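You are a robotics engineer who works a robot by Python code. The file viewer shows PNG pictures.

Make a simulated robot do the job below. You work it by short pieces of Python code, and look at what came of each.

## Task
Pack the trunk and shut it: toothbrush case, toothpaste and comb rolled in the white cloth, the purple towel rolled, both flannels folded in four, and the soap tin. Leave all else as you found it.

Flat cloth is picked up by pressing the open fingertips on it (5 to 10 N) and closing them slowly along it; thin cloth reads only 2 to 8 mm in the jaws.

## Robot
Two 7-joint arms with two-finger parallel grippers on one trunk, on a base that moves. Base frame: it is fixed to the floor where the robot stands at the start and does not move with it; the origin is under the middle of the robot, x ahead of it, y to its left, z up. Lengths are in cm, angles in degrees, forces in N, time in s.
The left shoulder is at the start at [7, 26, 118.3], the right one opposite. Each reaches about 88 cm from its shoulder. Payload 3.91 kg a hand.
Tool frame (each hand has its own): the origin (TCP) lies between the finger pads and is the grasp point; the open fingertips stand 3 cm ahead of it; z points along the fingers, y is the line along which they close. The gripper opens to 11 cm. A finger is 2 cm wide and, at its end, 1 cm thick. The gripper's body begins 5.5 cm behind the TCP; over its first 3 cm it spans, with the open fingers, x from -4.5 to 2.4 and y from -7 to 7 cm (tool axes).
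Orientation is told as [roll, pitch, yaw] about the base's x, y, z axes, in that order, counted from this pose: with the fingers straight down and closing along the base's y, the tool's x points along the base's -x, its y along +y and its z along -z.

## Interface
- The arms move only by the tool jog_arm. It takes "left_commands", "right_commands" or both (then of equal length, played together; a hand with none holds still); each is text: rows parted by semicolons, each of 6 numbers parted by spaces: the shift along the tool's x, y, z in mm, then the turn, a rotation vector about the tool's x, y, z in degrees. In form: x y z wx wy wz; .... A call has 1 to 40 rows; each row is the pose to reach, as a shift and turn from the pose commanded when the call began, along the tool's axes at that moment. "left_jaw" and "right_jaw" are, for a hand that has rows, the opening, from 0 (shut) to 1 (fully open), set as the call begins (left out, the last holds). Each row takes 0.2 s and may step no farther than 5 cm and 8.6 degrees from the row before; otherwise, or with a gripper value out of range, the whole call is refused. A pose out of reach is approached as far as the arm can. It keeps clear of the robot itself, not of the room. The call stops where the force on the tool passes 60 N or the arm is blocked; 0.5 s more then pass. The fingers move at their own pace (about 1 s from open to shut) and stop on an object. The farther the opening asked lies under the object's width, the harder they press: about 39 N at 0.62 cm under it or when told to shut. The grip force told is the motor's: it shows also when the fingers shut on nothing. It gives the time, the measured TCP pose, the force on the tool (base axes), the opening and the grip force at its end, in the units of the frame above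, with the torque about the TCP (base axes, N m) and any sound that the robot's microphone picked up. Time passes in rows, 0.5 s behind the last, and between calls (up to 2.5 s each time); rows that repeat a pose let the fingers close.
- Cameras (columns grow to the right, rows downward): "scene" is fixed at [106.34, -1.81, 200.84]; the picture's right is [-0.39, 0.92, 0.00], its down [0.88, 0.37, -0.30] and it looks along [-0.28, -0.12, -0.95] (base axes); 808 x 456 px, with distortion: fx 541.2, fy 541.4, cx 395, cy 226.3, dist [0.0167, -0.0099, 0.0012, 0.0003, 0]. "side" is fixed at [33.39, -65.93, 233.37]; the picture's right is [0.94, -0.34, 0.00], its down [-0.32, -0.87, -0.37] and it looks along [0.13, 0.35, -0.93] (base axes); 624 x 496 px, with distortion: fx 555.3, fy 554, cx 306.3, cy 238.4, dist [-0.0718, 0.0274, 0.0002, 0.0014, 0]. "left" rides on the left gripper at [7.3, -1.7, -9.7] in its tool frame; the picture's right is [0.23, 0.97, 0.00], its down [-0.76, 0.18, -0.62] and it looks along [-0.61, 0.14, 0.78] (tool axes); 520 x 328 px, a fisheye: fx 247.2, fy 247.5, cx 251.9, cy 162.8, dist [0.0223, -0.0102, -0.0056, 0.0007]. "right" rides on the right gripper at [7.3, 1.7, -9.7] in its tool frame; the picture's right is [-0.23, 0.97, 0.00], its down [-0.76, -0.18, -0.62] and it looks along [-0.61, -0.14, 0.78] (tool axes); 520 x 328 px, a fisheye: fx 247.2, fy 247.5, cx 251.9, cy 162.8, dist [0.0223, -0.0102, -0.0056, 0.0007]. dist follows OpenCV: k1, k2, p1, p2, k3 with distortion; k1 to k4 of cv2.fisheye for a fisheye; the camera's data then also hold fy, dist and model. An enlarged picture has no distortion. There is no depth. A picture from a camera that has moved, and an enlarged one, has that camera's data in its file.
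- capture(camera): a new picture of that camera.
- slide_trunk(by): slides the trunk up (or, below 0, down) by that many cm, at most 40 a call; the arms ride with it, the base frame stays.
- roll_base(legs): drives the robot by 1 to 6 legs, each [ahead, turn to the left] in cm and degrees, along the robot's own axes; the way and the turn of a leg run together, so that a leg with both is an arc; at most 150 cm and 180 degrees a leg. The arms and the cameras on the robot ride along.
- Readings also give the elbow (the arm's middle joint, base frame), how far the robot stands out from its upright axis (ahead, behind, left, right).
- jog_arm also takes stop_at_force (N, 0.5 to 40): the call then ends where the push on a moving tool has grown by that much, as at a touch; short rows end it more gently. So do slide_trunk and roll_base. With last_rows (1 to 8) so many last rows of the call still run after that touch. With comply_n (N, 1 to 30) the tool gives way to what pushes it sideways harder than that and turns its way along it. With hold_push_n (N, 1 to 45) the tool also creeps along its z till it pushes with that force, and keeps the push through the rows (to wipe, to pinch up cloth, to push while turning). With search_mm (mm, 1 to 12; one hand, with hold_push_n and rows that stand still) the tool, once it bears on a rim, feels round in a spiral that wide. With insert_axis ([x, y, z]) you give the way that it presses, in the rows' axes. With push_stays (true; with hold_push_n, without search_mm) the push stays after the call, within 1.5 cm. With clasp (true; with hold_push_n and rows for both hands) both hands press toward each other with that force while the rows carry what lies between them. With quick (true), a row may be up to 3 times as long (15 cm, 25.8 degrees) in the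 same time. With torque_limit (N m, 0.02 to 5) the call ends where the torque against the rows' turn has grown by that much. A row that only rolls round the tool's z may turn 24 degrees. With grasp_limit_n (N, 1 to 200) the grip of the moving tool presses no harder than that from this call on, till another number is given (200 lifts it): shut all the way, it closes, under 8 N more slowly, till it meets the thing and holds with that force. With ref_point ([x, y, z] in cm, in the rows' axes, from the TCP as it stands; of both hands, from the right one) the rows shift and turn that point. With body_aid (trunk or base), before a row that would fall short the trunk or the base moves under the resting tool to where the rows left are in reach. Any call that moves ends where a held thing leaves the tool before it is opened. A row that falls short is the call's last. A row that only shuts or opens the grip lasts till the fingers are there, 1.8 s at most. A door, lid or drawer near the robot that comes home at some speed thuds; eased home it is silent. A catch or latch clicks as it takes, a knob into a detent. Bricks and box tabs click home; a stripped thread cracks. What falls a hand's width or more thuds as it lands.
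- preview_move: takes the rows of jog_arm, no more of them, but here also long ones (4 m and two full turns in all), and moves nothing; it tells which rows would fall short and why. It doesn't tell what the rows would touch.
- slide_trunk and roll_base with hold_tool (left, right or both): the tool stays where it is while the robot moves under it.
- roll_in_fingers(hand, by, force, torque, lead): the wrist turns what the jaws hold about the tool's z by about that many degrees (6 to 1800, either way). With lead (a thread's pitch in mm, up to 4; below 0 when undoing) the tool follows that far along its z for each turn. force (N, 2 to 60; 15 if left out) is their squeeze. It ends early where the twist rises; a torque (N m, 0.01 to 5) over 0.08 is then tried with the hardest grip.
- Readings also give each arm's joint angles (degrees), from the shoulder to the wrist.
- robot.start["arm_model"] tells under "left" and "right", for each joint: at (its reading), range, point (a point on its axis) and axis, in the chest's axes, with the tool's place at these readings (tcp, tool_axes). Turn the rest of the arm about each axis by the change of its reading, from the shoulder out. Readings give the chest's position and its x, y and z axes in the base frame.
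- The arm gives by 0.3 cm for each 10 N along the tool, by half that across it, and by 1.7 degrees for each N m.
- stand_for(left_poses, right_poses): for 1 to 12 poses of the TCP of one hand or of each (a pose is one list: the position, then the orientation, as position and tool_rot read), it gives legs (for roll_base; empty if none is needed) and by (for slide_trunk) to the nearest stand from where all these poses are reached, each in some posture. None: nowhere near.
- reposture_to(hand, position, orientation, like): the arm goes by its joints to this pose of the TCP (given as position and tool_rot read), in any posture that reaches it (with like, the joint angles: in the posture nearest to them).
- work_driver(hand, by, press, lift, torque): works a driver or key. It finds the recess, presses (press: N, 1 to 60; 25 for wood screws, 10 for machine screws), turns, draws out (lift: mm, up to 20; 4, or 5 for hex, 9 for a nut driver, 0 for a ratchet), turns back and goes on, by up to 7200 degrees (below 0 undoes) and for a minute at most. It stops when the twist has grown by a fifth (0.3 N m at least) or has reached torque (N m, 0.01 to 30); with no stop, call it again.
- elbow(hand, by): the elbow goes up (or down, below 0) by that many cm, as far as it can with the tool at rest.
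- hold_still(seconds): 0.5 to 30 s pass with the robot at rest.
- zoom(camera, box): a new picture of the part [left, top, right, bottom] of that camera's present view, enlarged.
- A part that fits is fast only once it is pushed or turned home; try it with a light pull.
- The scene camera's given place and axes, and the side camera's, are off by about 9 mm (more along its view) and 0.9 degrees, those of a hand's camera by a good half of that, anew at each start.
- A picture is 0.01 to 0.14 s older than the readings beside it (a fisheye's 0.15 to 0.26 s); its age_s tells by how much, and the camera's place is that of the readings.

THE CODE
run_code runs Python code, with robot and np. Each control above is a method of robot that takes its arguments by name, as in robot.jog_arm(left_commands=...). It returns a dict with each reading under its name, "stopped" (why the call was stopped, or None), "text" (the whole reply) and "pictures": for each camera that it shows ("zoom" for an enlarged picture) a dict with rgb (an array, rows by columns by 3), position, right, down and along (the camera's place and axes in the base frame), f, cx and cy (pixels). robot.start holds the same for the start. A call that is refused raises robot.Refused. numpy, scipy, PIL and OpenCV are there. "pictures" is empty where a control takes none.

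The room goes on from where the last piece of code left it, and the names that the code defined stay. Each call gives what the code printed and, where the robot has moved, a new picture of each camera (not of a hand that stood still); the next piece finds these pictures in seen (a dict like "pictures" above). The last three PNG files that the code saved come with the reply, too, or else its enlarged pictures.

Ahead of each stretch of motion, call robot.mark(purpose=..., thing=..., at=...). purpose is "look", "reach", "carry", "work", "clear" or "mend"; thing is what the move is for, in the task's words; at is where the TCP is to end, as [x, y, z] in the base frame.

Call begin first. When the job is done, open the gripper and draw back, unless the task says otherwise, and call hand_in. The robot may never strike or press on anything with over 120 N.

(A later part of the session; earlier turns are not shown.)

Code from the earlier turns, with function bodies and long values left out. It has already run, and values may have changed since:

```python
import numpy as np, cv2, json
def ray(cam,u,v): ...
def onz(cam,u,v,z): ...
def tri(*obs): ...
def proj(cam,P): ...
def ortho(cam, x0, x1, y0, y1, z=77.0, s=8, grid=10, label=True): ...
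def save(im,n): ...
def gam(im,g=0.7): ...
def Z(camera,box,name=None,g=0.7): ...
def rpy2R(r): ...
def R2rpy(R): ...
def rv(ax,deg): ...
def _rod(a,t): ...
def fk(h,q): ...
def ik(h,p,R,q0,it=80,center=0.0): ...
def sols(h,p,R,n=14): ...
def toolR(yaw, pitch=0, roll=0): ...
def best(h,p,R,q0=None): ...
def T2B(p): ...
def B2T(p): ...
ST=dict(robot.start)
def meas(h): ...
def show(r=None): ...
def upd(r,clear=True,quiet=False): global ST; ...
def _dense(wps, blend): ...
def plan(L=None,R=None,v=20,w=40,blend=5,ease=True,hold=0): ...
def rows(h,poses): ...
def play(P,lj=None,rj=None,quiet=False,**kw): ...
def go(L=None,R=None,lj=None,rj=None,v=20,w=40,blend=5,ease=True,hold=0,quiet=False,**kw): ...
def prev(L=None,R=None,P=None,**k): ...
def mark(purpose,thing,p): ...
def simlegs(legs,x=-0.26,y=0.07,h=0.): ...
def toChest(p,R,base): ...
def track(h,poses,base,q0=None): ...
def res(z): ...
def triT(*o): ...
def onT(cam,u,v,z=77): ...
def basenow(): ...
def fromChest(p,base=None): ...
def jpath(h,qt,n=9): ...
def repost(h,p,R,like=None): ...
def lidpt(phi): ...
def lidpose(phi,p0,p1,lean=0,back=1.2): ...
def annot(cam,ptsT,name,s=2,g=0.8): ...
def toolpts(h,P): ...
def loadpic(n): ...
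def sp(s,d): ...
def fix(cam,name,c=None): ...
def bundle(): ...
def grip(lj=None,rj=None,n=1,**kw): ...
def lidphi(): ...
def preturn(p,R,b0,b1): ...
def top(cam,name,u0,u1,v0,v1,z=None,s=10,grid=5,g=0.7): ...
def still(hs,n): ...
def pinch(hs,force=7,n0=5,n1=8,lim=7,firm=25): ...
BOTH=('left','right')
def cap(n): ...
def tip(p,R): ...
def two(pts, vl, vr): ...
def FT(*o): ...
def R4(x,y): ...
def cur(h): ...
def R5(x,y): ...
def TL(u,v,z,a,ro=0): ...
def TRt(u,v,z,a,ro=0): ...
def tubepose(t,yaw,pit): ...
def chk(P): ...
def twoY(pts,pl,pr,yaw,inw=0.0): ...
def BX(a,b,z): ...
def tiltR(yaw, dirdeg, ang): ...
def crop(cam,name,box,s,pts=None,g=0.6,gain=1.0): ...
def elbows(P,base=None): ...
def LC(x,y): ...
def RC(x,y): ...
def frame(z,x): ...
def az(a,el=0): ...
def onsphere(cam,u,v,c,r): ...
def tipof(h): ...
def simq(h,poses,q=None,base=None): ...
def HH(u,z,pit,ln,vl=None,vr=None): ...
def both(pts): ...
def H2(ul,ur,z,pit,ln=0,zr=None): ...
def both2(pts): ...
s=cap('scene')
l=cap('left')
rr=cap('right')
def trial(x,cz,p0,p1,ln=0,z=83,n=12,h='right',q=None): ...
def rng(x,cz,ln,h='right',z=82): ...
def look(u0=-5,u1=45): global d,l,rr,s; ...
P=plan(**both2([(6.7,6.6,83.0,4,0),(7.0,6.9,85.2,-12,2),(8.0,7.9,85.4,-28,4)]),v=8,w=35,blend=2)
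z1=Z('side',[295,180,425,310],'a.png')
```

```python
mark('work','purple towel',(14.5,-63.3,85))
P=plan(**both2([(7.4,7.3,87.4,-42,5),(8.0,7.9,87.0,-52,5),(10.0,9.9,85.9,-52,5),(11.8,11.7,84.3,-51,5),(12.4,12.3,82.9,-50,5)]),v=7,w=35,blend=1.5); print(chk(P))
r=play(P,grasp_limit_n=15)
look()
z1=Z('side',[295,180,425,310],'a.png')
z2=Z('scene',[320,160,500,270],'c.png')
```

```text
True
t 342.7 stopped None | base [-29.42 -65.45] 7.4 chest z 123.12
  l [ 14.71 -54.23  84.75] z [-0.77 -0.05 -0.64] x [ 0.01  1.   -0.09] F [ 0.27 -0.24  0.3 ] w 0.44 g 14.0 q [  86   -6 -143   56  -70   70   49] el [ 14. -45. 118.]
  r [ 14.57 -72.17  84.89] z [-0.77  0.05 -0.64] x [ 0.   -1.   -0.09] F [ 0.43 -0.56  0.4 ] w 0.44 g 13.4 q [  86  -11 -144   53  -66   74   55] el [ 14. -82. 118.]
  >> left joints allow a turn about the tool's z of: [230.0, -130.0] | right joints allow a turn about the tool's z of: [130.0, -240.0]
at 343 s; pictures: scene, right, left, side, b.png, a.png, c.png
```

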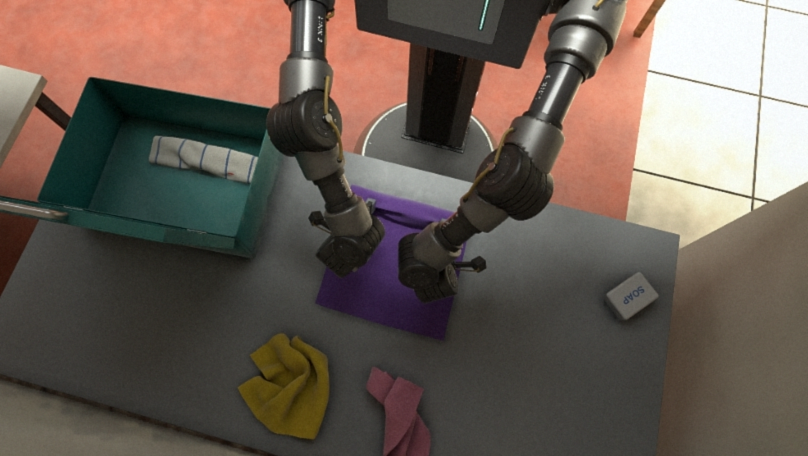

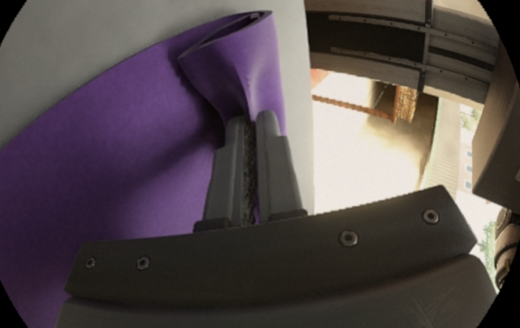

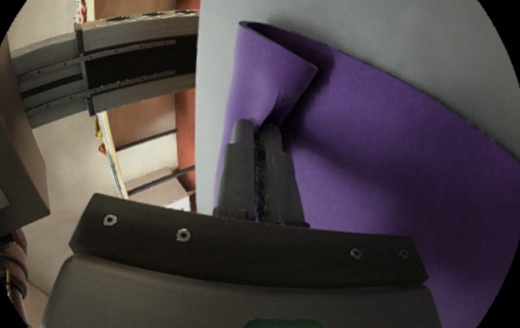

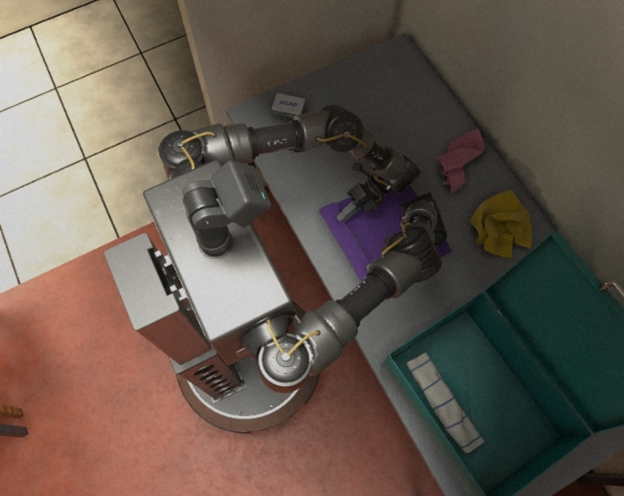

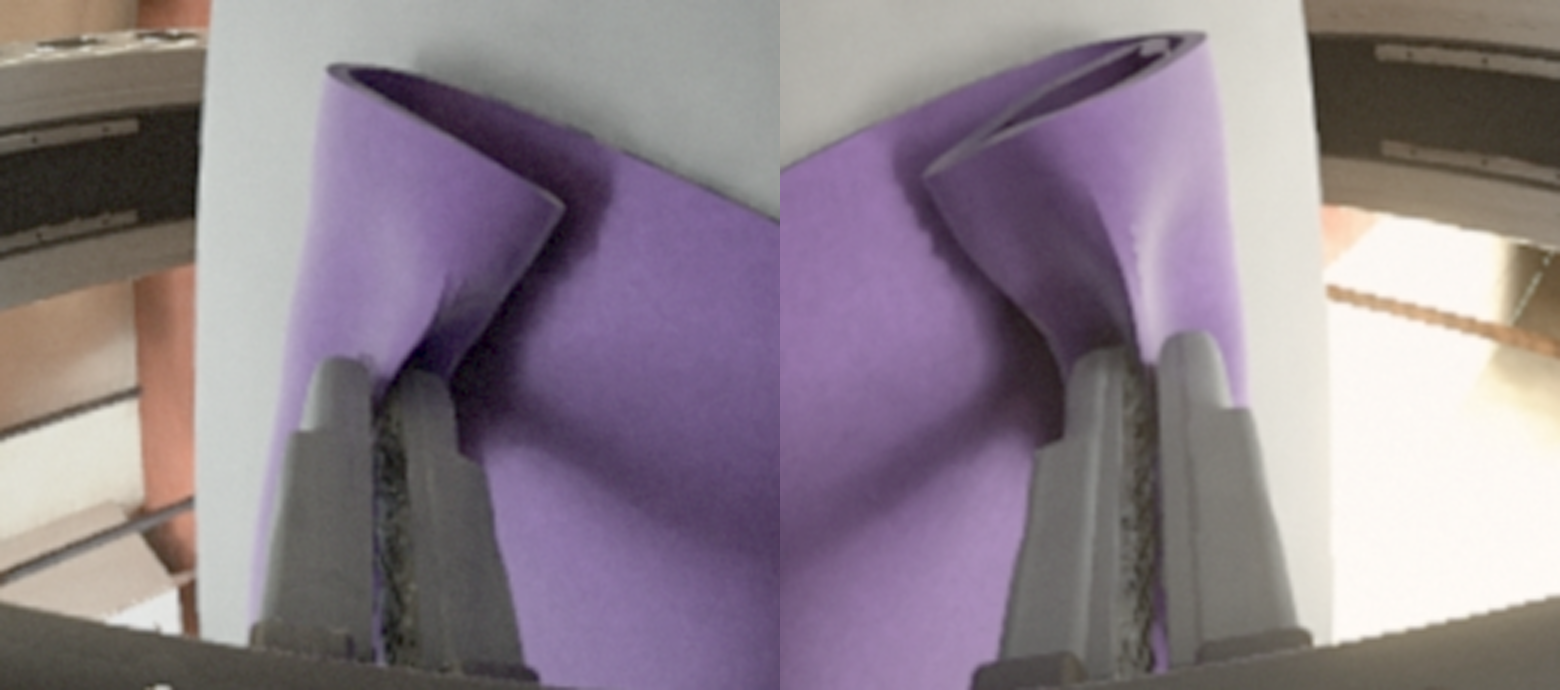

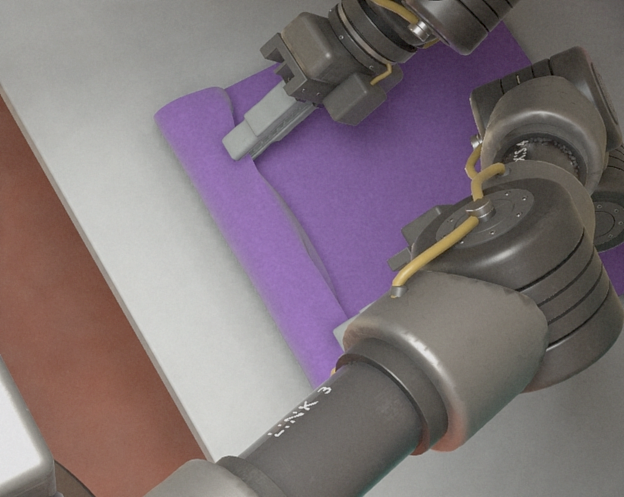

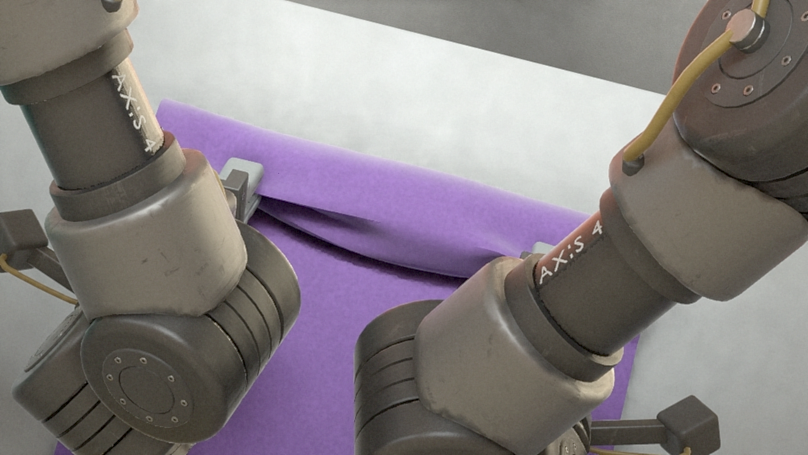

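```python
mark('work','purple towel',(16,-63.3,88.5))
P=plan(**both2([(13.3,13.2,82.5,-45,5),(15.3,15.2,82.6,-36,5),(16.0,15.9,85.5,-18,4)]),v=7,w=35,blend=1.5); print(chk(P))
r=play(P,2.4,2.4)
look()
d=cap('side')
save(top(d,'side',-2,42,-84,-42,81.2,18,2),'a.png')
z3=Z('side',[345,245,395,295],'c.png')
```

```text
True
t 344.6 stopped None | base [-29.42 -65.45] 7.4 chest z 123.19
  l [ 16.91 -54.21  88.34] z [-0.31 -0.07 -0.95] x [-0.    1.   -0.07] F [ 0.3  -0.04  0.3 ] w 2.43 g 0.0 q [  93   14 -116   92  -65   21   77] el [ 15. -33. 124.]
  r [ 16.83 -72.2   88.38] z [-0.31  0.07 -0.95] x [ 0.   -1.   -0.07] F [ 0.21 -0.73 -0.1 ] w 2.43 g 0.0 q [  92    8 -114   88  -65   21   80] el [ 15. -94. 123.]
  >> left joints allow a turn about the tool's z of: [260.0, -100.0] | right joints allow a turn about the tool's z of: [90.0, -270.0]
at 345 s; pictures: scene, right, left, side, b.png, a.png, c.png
```

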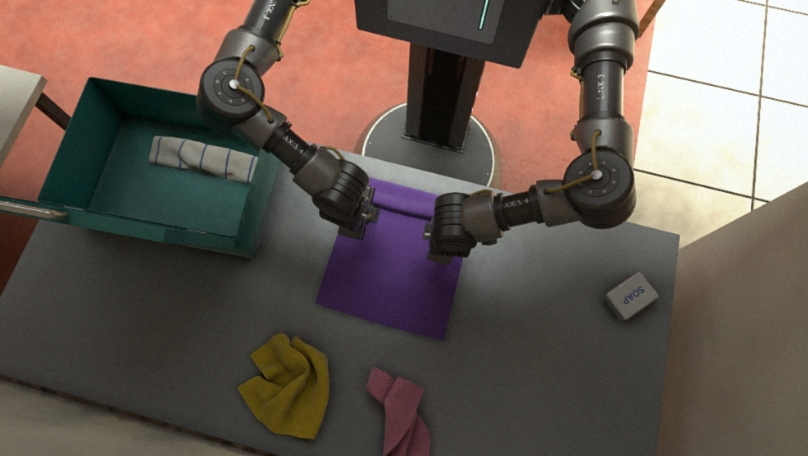

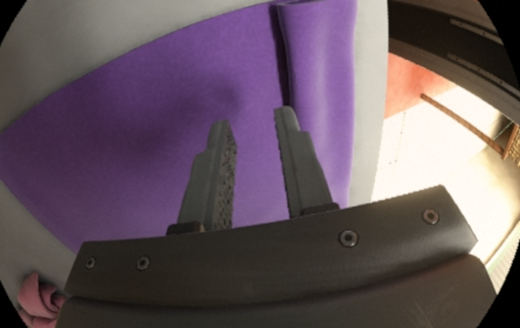

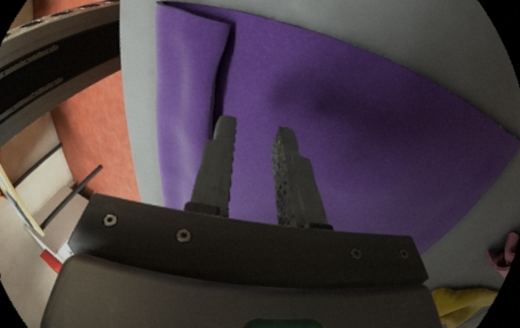

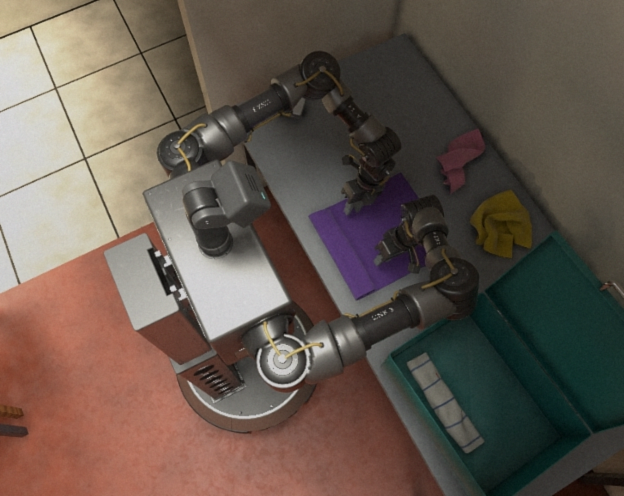

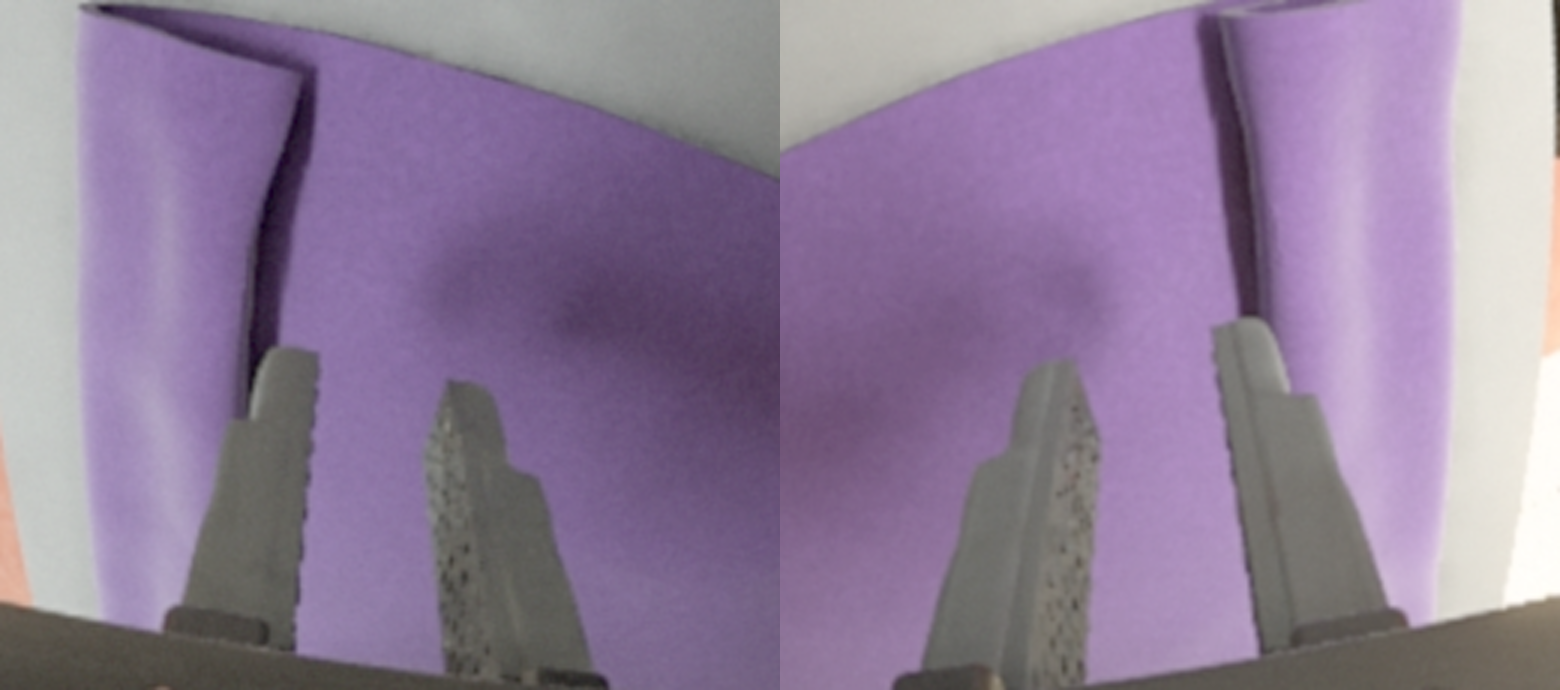

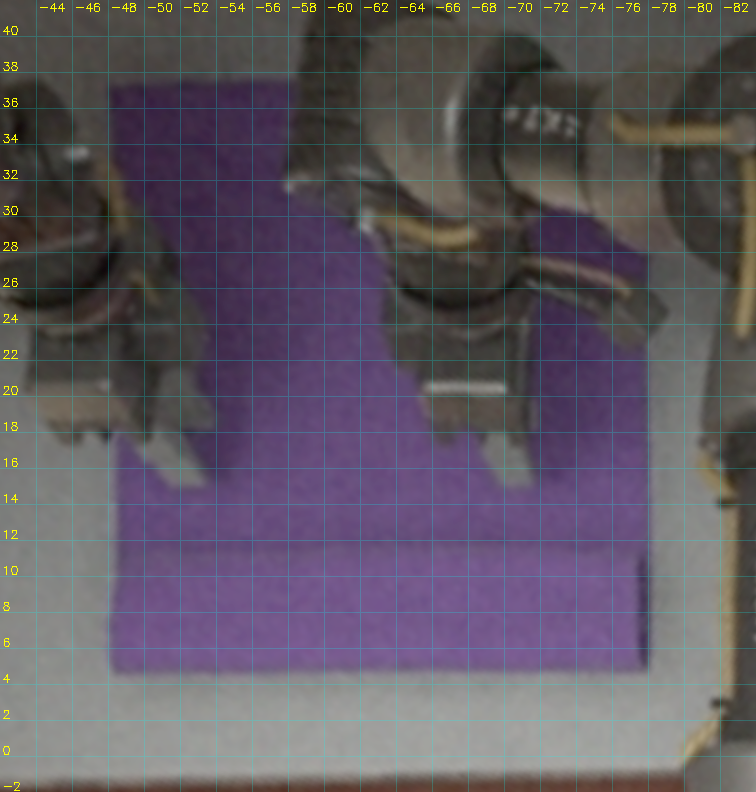

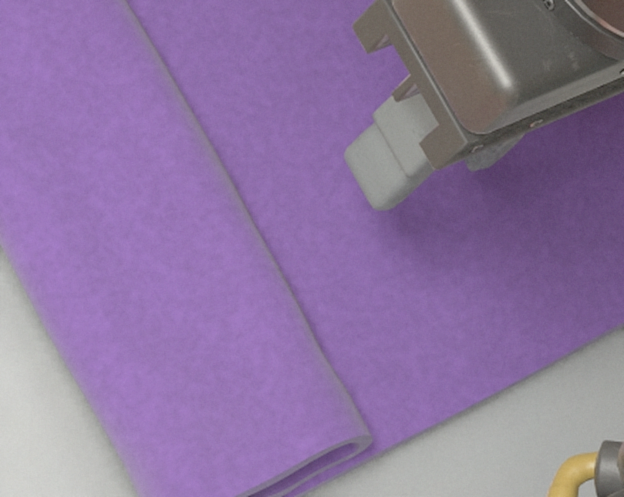

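```python
def foldgrip(ul,ur,zc=80.75,op=3.0,pit=12,zt=85.0,force=5):
    mark('reach','purple towel',((ul+ur)/2,-63.3,zc+3))
    P=plan(**both2([(ul+2.5,ur+2.5,zt+0.3,pit-14,3),(ul,ur,zt-1.8,pit,0),(ul,ur,zc,pit,0)]),v=12,w=45,blend=2); print(chk(P))
    r=play(P,op,op,quiet=True); print('contact',ST['left_force'][2],ST['right_force'][2])
    mark('work','purple towel',((ul+ur)/2,-63.3,zc+3))
    return pinch(BOTH,force=force,n0=2,n1=8,lim=7,firm=18)
r=foldgrip(6.15,6.15)
look()
```

```text
True
contact 1.9 1.4
pressed [('left', np.float64(83.56), 2.8), ('right', np.float64(83.59), 1.8)]
closed [('left', np.float64(83.58), 3.9, 0.8, 4.6), ('right', np.float64(83.62), 4.1, 0.55, 8.3)]
at 351 s; pictures: scene, right, left, side, b.png
```

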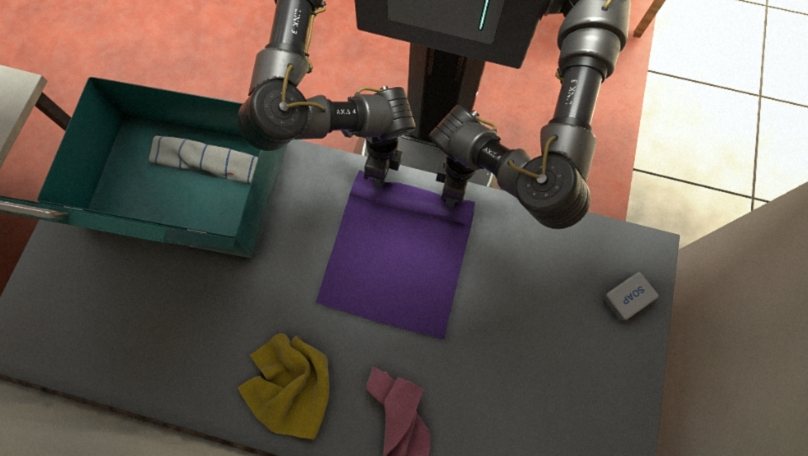

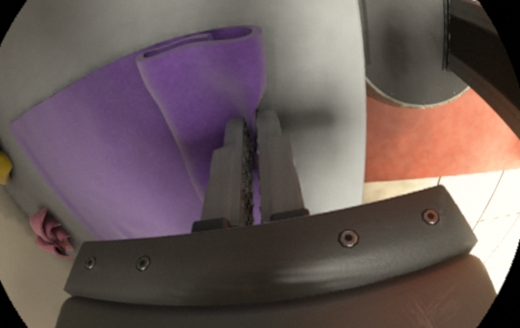

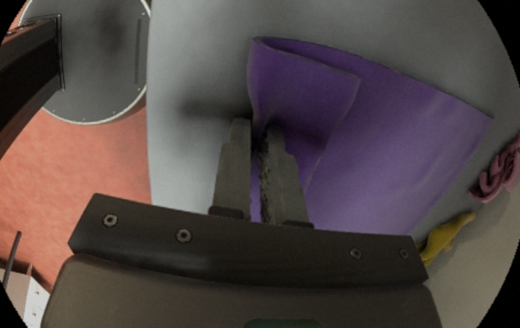

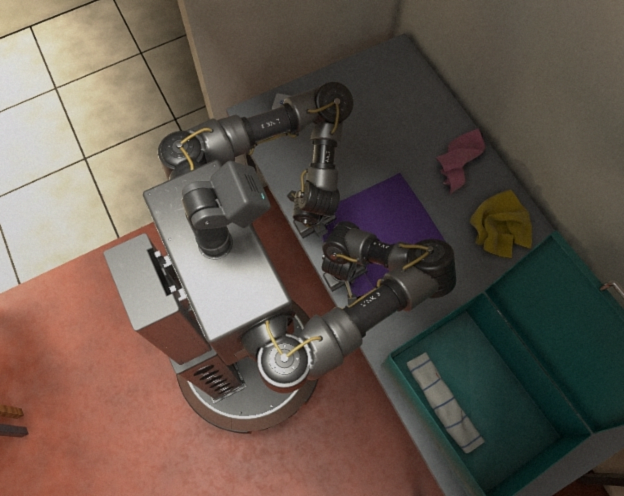

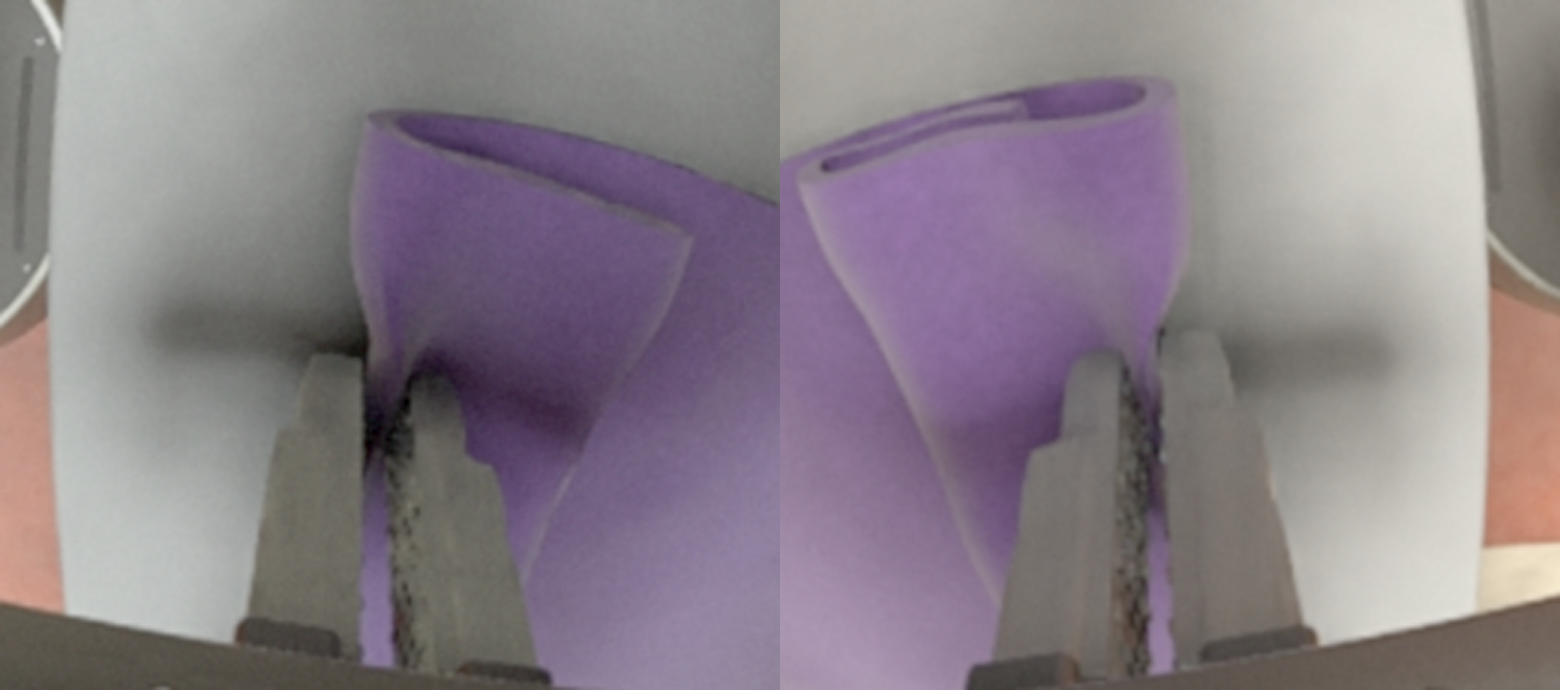

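```python
mark('work','purple towel',(9,-63.3,88))
P=plan(**both2([(5.6,5.6,83.0,2,0),(4.6,4.6,86.0,-25,3),(4.2,4.2,87.6,-52,5),(5.5,5.5,87.2,-61,5),(6.5,6.5,86.8,-60,5)]),v=8,w=40,blend=1.5); print(chk(P))
r=play(P,0,0,grasp_limit_n=18)
look()
z1=Z('side',[295,180,425,310],'a.png')
z2=Z('scene',[320,160,500,270],'c.png')
```

```text
True
t 354.1 stopped None | base [-29.43 -65.45] 7.4 chest z 122.99
  l [  9.18 -54.3   88.26] z [-0.87 -0.04 -0.49] x [ 0.    1.   -0.08] F [ 0.99 -0.13 -0.1 ] w 0.44 g 18.1 q [  89   -1 -137   71  -70   71   56] el [ 15. -43. 120.]
  r [  9.18 -72.1   88.23] z [-0.87  0.05 -0.49] x [-0.01 -1.   -0.09] F [ 0.68 -1.   -0.4 ] w 0.42 g 18.1 q [  88   -7 -137   66  -67   74   60] el [ 14. -85. 119.]
  >> left joints allow a turn about the tool's z of: [240.0, -120.0] | right joints allow a turn about the tool's z of: [120.0, -260.0]
at 354 s; pictures: scene, right, left, side, b.png, a.png, c.png
```

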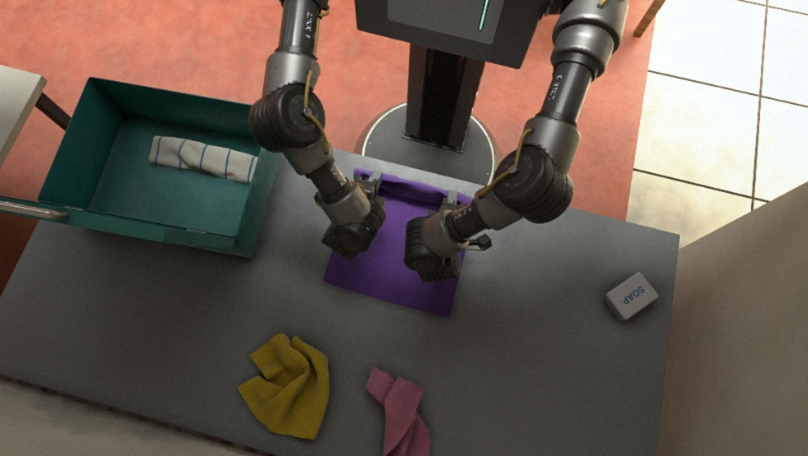

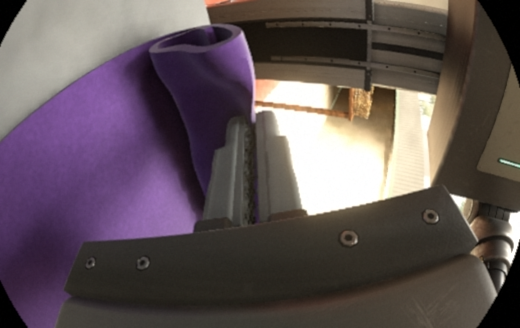

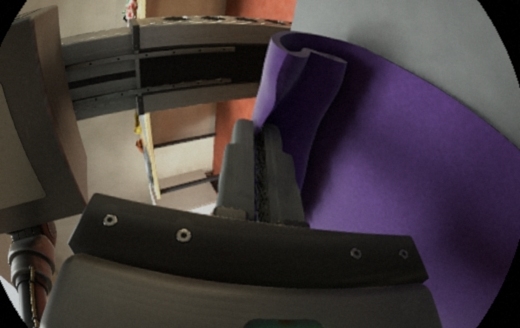

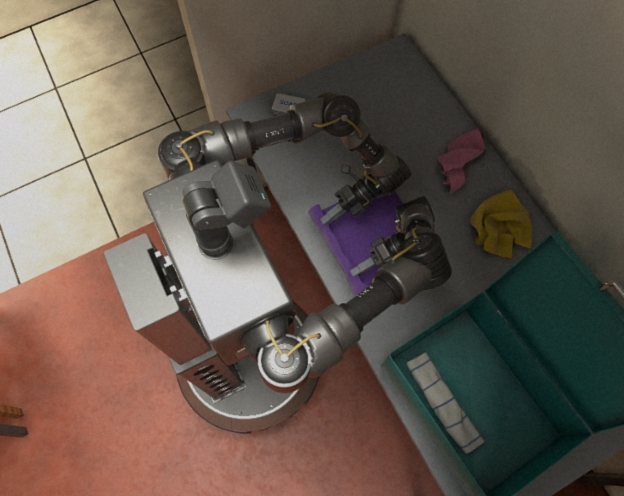

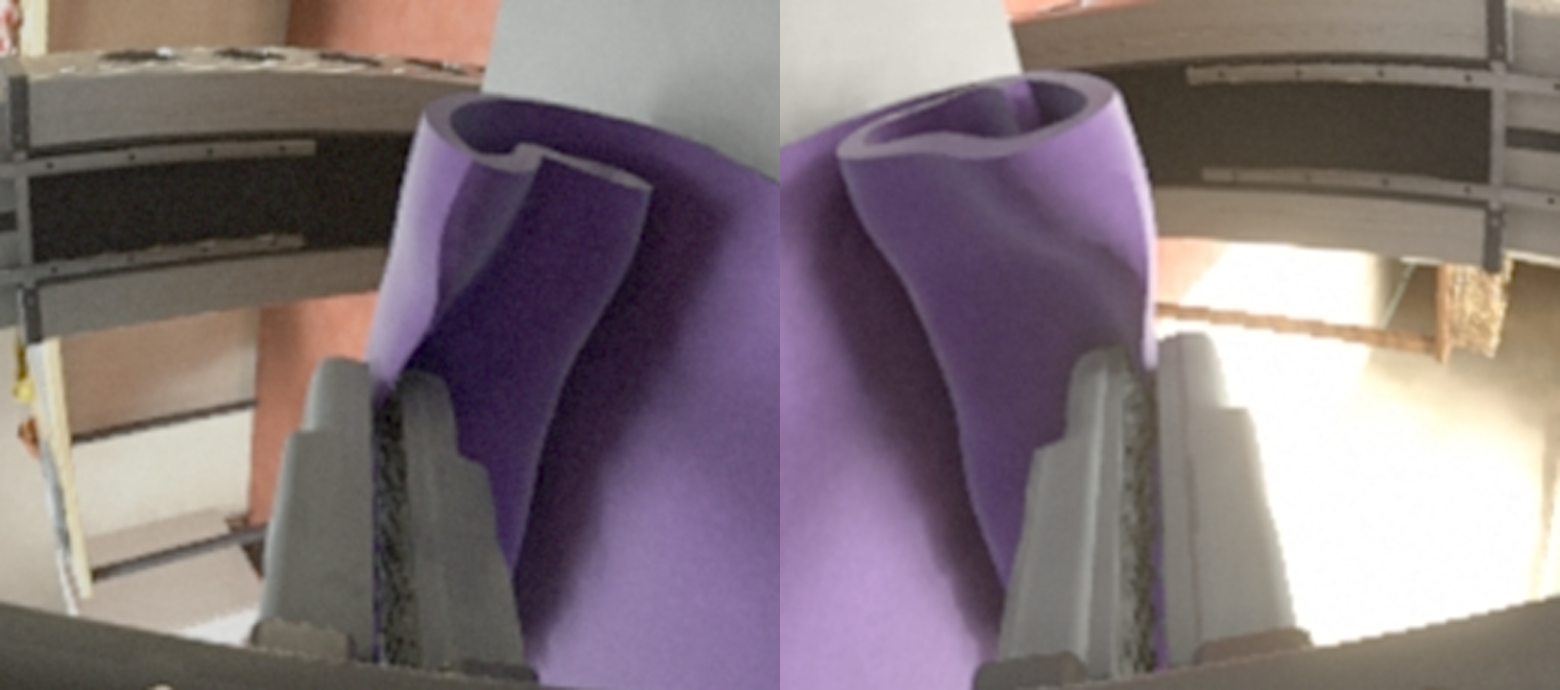

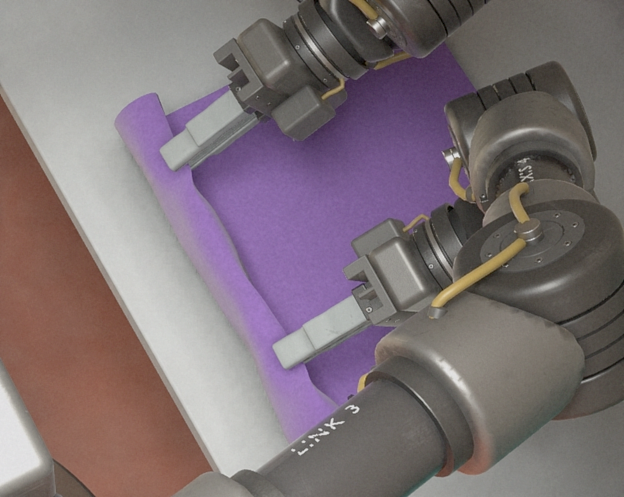

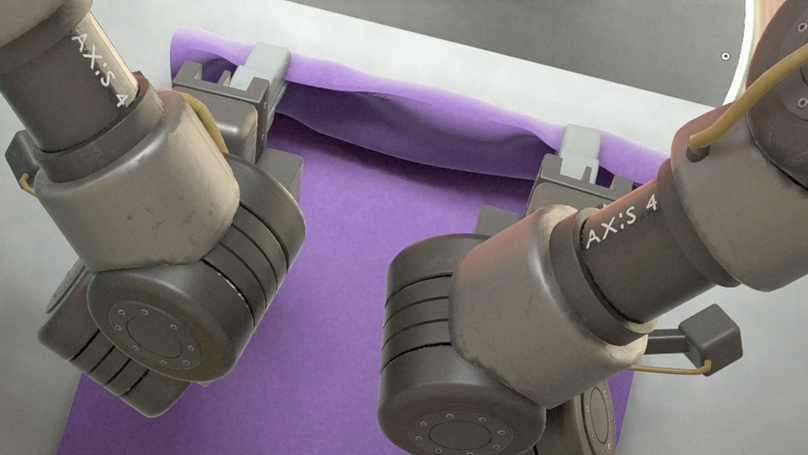

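```python
def onV(cam,name,px,py,v):
    c=fix(cam,name); a=np.array(onT(c,px,py,80.0),float); b=np.array(onT(c,px,py,85.0),float)
    if len(a)==2: a=np.r_[a,80.]; b=np.r_[b,85.]
    t=(v-a[1])/(b[1]-a[1]); return np.round(a+t*(b-a),2)
def pL(x,y,v=-48.2): return onV(l,'left',130+x/3,y/3,v)
def pR(x,y,v=-77.7): return onV(rr,'right',130+(x-780)/3,y/3,v)
print('L apex',pL(650,188),'mid',pL(530,150),'top',pL(425,110),'base',pL(600,108),pL(750,165))
print('R apex',pR(838,152),'top',pR(1112,80),'base',pR(940,90),pR(800,135), 'inner end',pR(1030,90))
save(top(s,'scene',-2,42,-84,-42,80.4,18,2),'b.png')
```

```text
L apex [ 10.54 -48.2   85.72] mid [  9.21 -48.2   86.87] top [  7.21 -48.2   87.34] base [  5.11 -48.2   81.13] [  8.27 -48.2   79.44]
R apex [  8.54 -77.7   82.81] top [  5.77 -77.7   86.73] base [  4.34 -77.7   81.35] [  6.34 -77.7   78.59] inner end [  5.88 -77.7   85.09]
at 354 s; pictures: b.png
```

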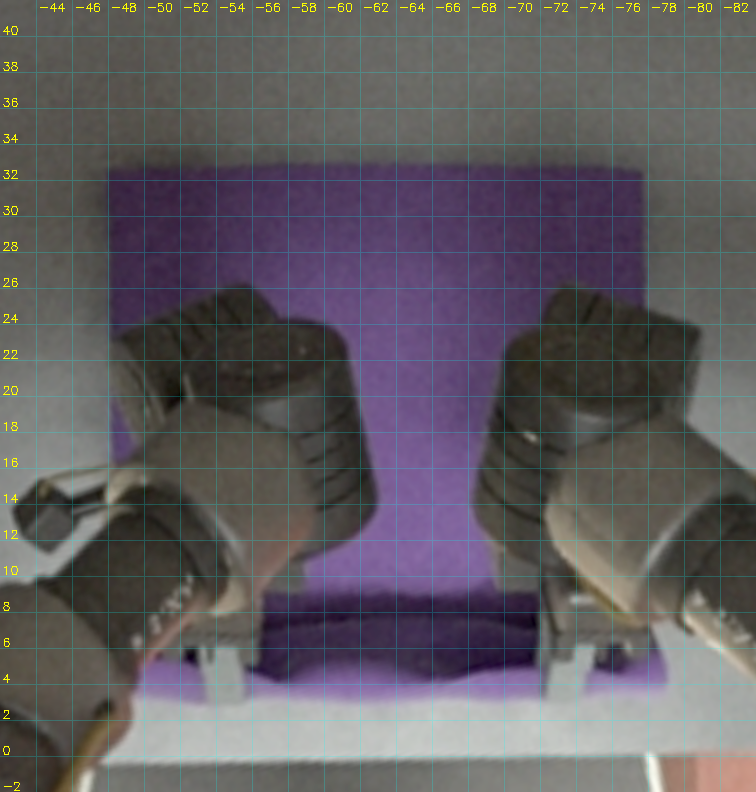

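```python
mark('work','purple towel',(16.8,-63.3,84.5))
P=plan(**both2([(6.9,6.9,85.6,-59,5),(9.0,9.0,85.3,-55,5),(11.5,11.5,84.3,-50,5),(13.3,13.3,83.0,-45,5),(14.8,14.8,82.3,-40,5)]),v=6,w=35,blend=1.5); print(chk(P))
r=play(P)
look()
z1=Z('side',[295,180,425,310],'a.png')
z2=Z('scene',[320,160,500,270],'c.png')
```

```text
True
t 356.2 stopped None | base [-29.42 -65.45] 7.4 chest z 122.99
  l [ 16.71 -54.19  84.53] z [-0.64 -0.07 -0.76] x [ 0.    1.   -0.09] F [ 0.38 -0.15  0.2 ] w 0.44 g 17.8 q [  89    1 -133   65  -65   54   59] el [ 15. -41. 120.]
  r [ 16.73 -72.23  84.58] z [-0.64  0.07 -0.77] x [-0.   -1.   -0.09] F [ 0.14 -1.23 -0.3 ] w 0.42 g 18.1 q [  88   -6 -134   60  -63   57   62] el [ 15. -86. 119.]
  >> left joints allow a turn about the tool's z of: [240.0, -120.0] | right joints allow a turn about the tool's z of: [120.0, -250.0]
at 356 s; pictures: scene, right, left, side, b.png, a.png, c.png
```

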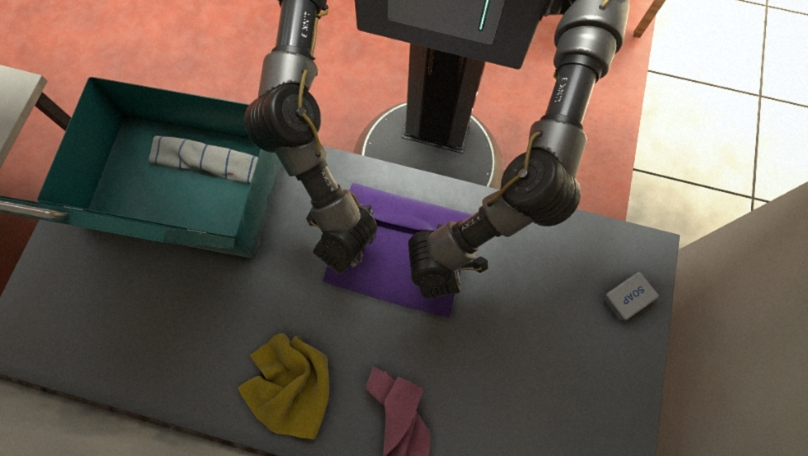

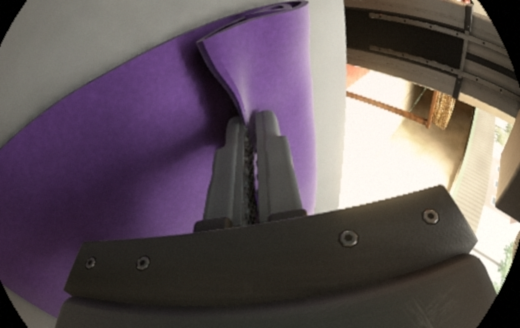

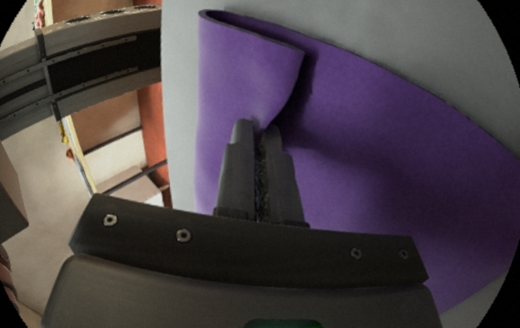

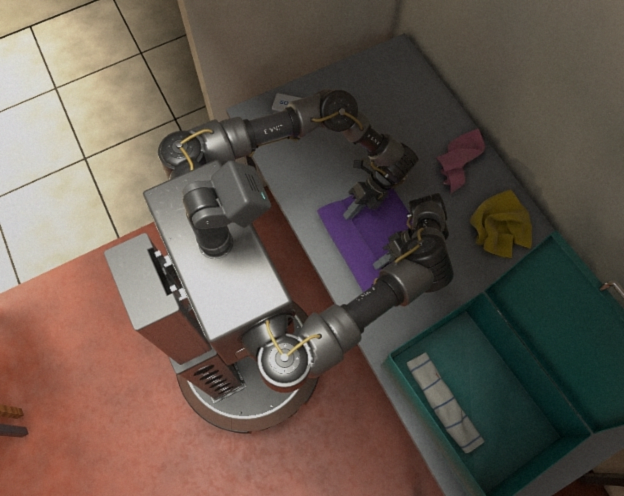

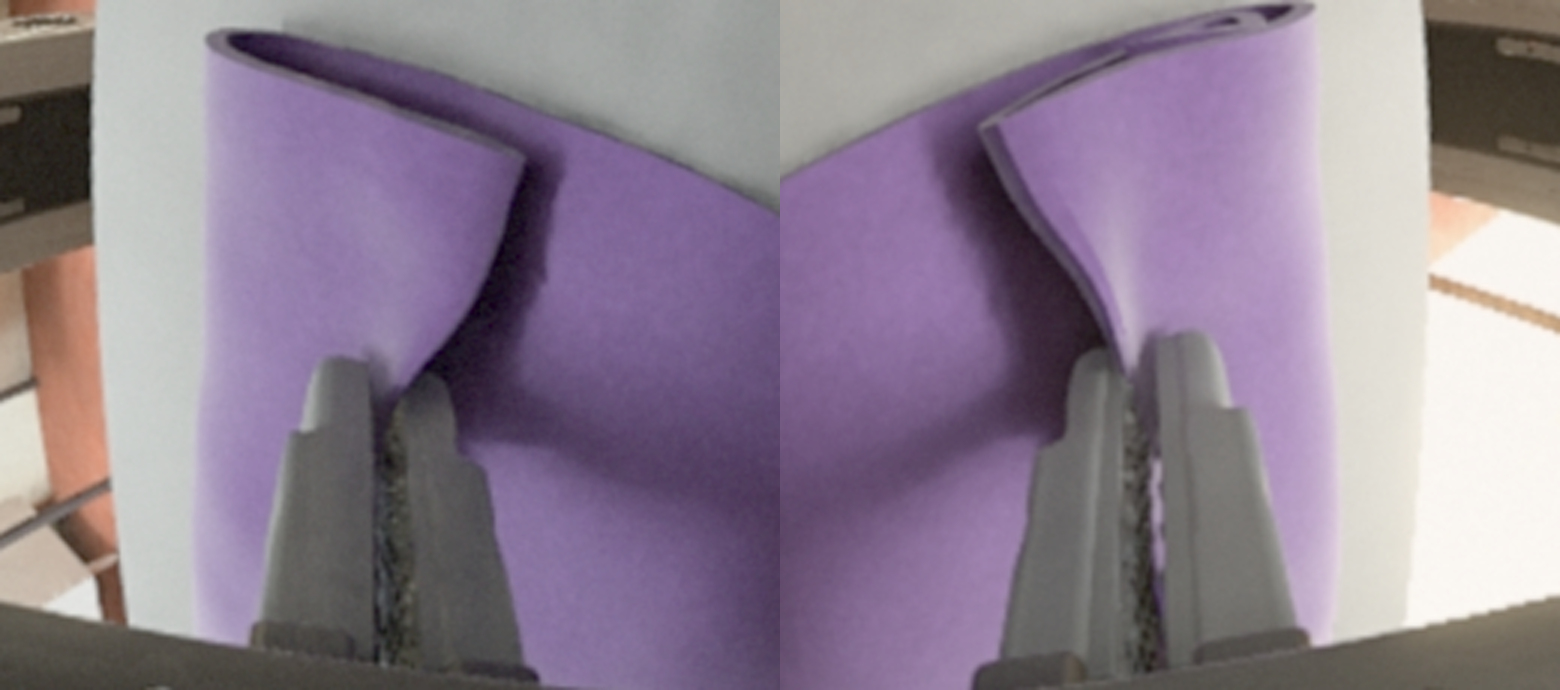

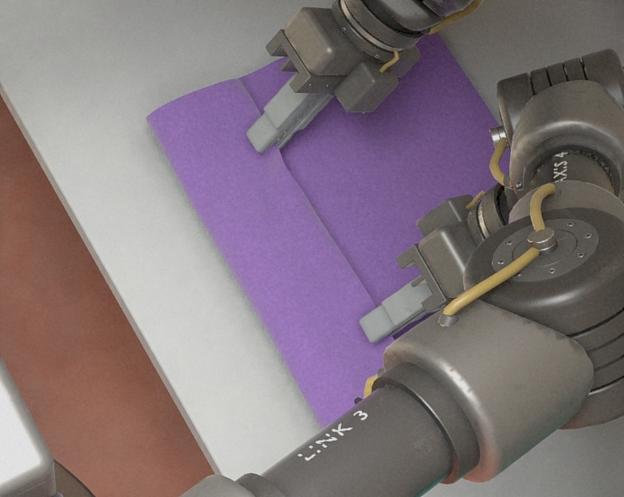

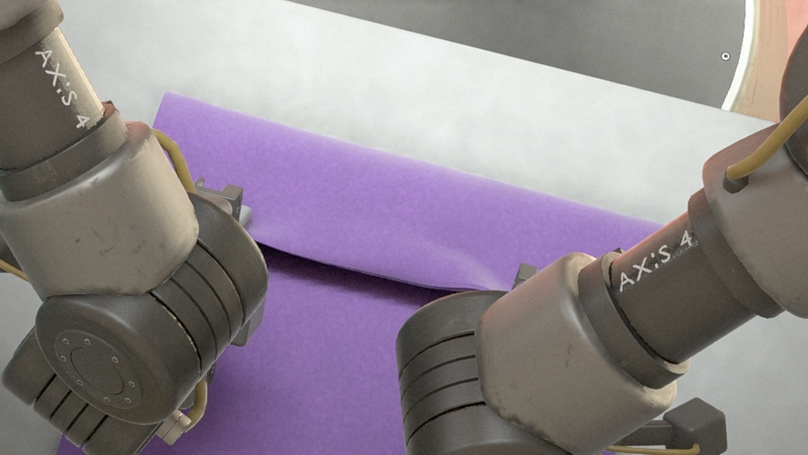

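```python
mark('work','purple towel',(17,-63.3,88.5))
P=plan(**both2([(15.8,15.8,82.1,-35,5),(17.3,17.3,82.4,-27,5),(17.0,17.0,85.5,-12,4)]),v=8,w=40,blend=1.5); print(chk(P))
r=play(P,1.9,1.9)
look()
d=cap('side')
save(top(d,'side',-2,42,-84,-42,81.2,18,2),'a.png')
z3=Z('side',[350,250,400,300],'c.png')
```

```text
True
t 357.8 stopped None | base [-29.42 -65.45] 7.4 chest z 123.07
  l [ 17.67 -54.22  88.43] z [-0.21 -0.06 -0.98] x [ 0.    1.   -0.07] F [ 0.3  -0.04 -0.1 ] w 1.94 g 0.1 q [  96   14 -120   96  -59   16   82] el [ 15. -33. 126.]
  r [ 17.66 -72.19  88.44] z [-0.21  0.07 -0.97] x [ 0.   -1.   -0.07] F [ 0.32 -0.65 -0.1 ] w 1.92 g 0.1 q [  95    8 -118   92  -60   17   84] el [ 15. -94. 125.]
  >> left joints allow a turn about the tool's z of: [260.0, -90.0] | right joints allow a turn about the tool's z of: [90.0, -270.0]
at 358 s; pictures: scene, right, left, side, b.png, a.png, c.png
```

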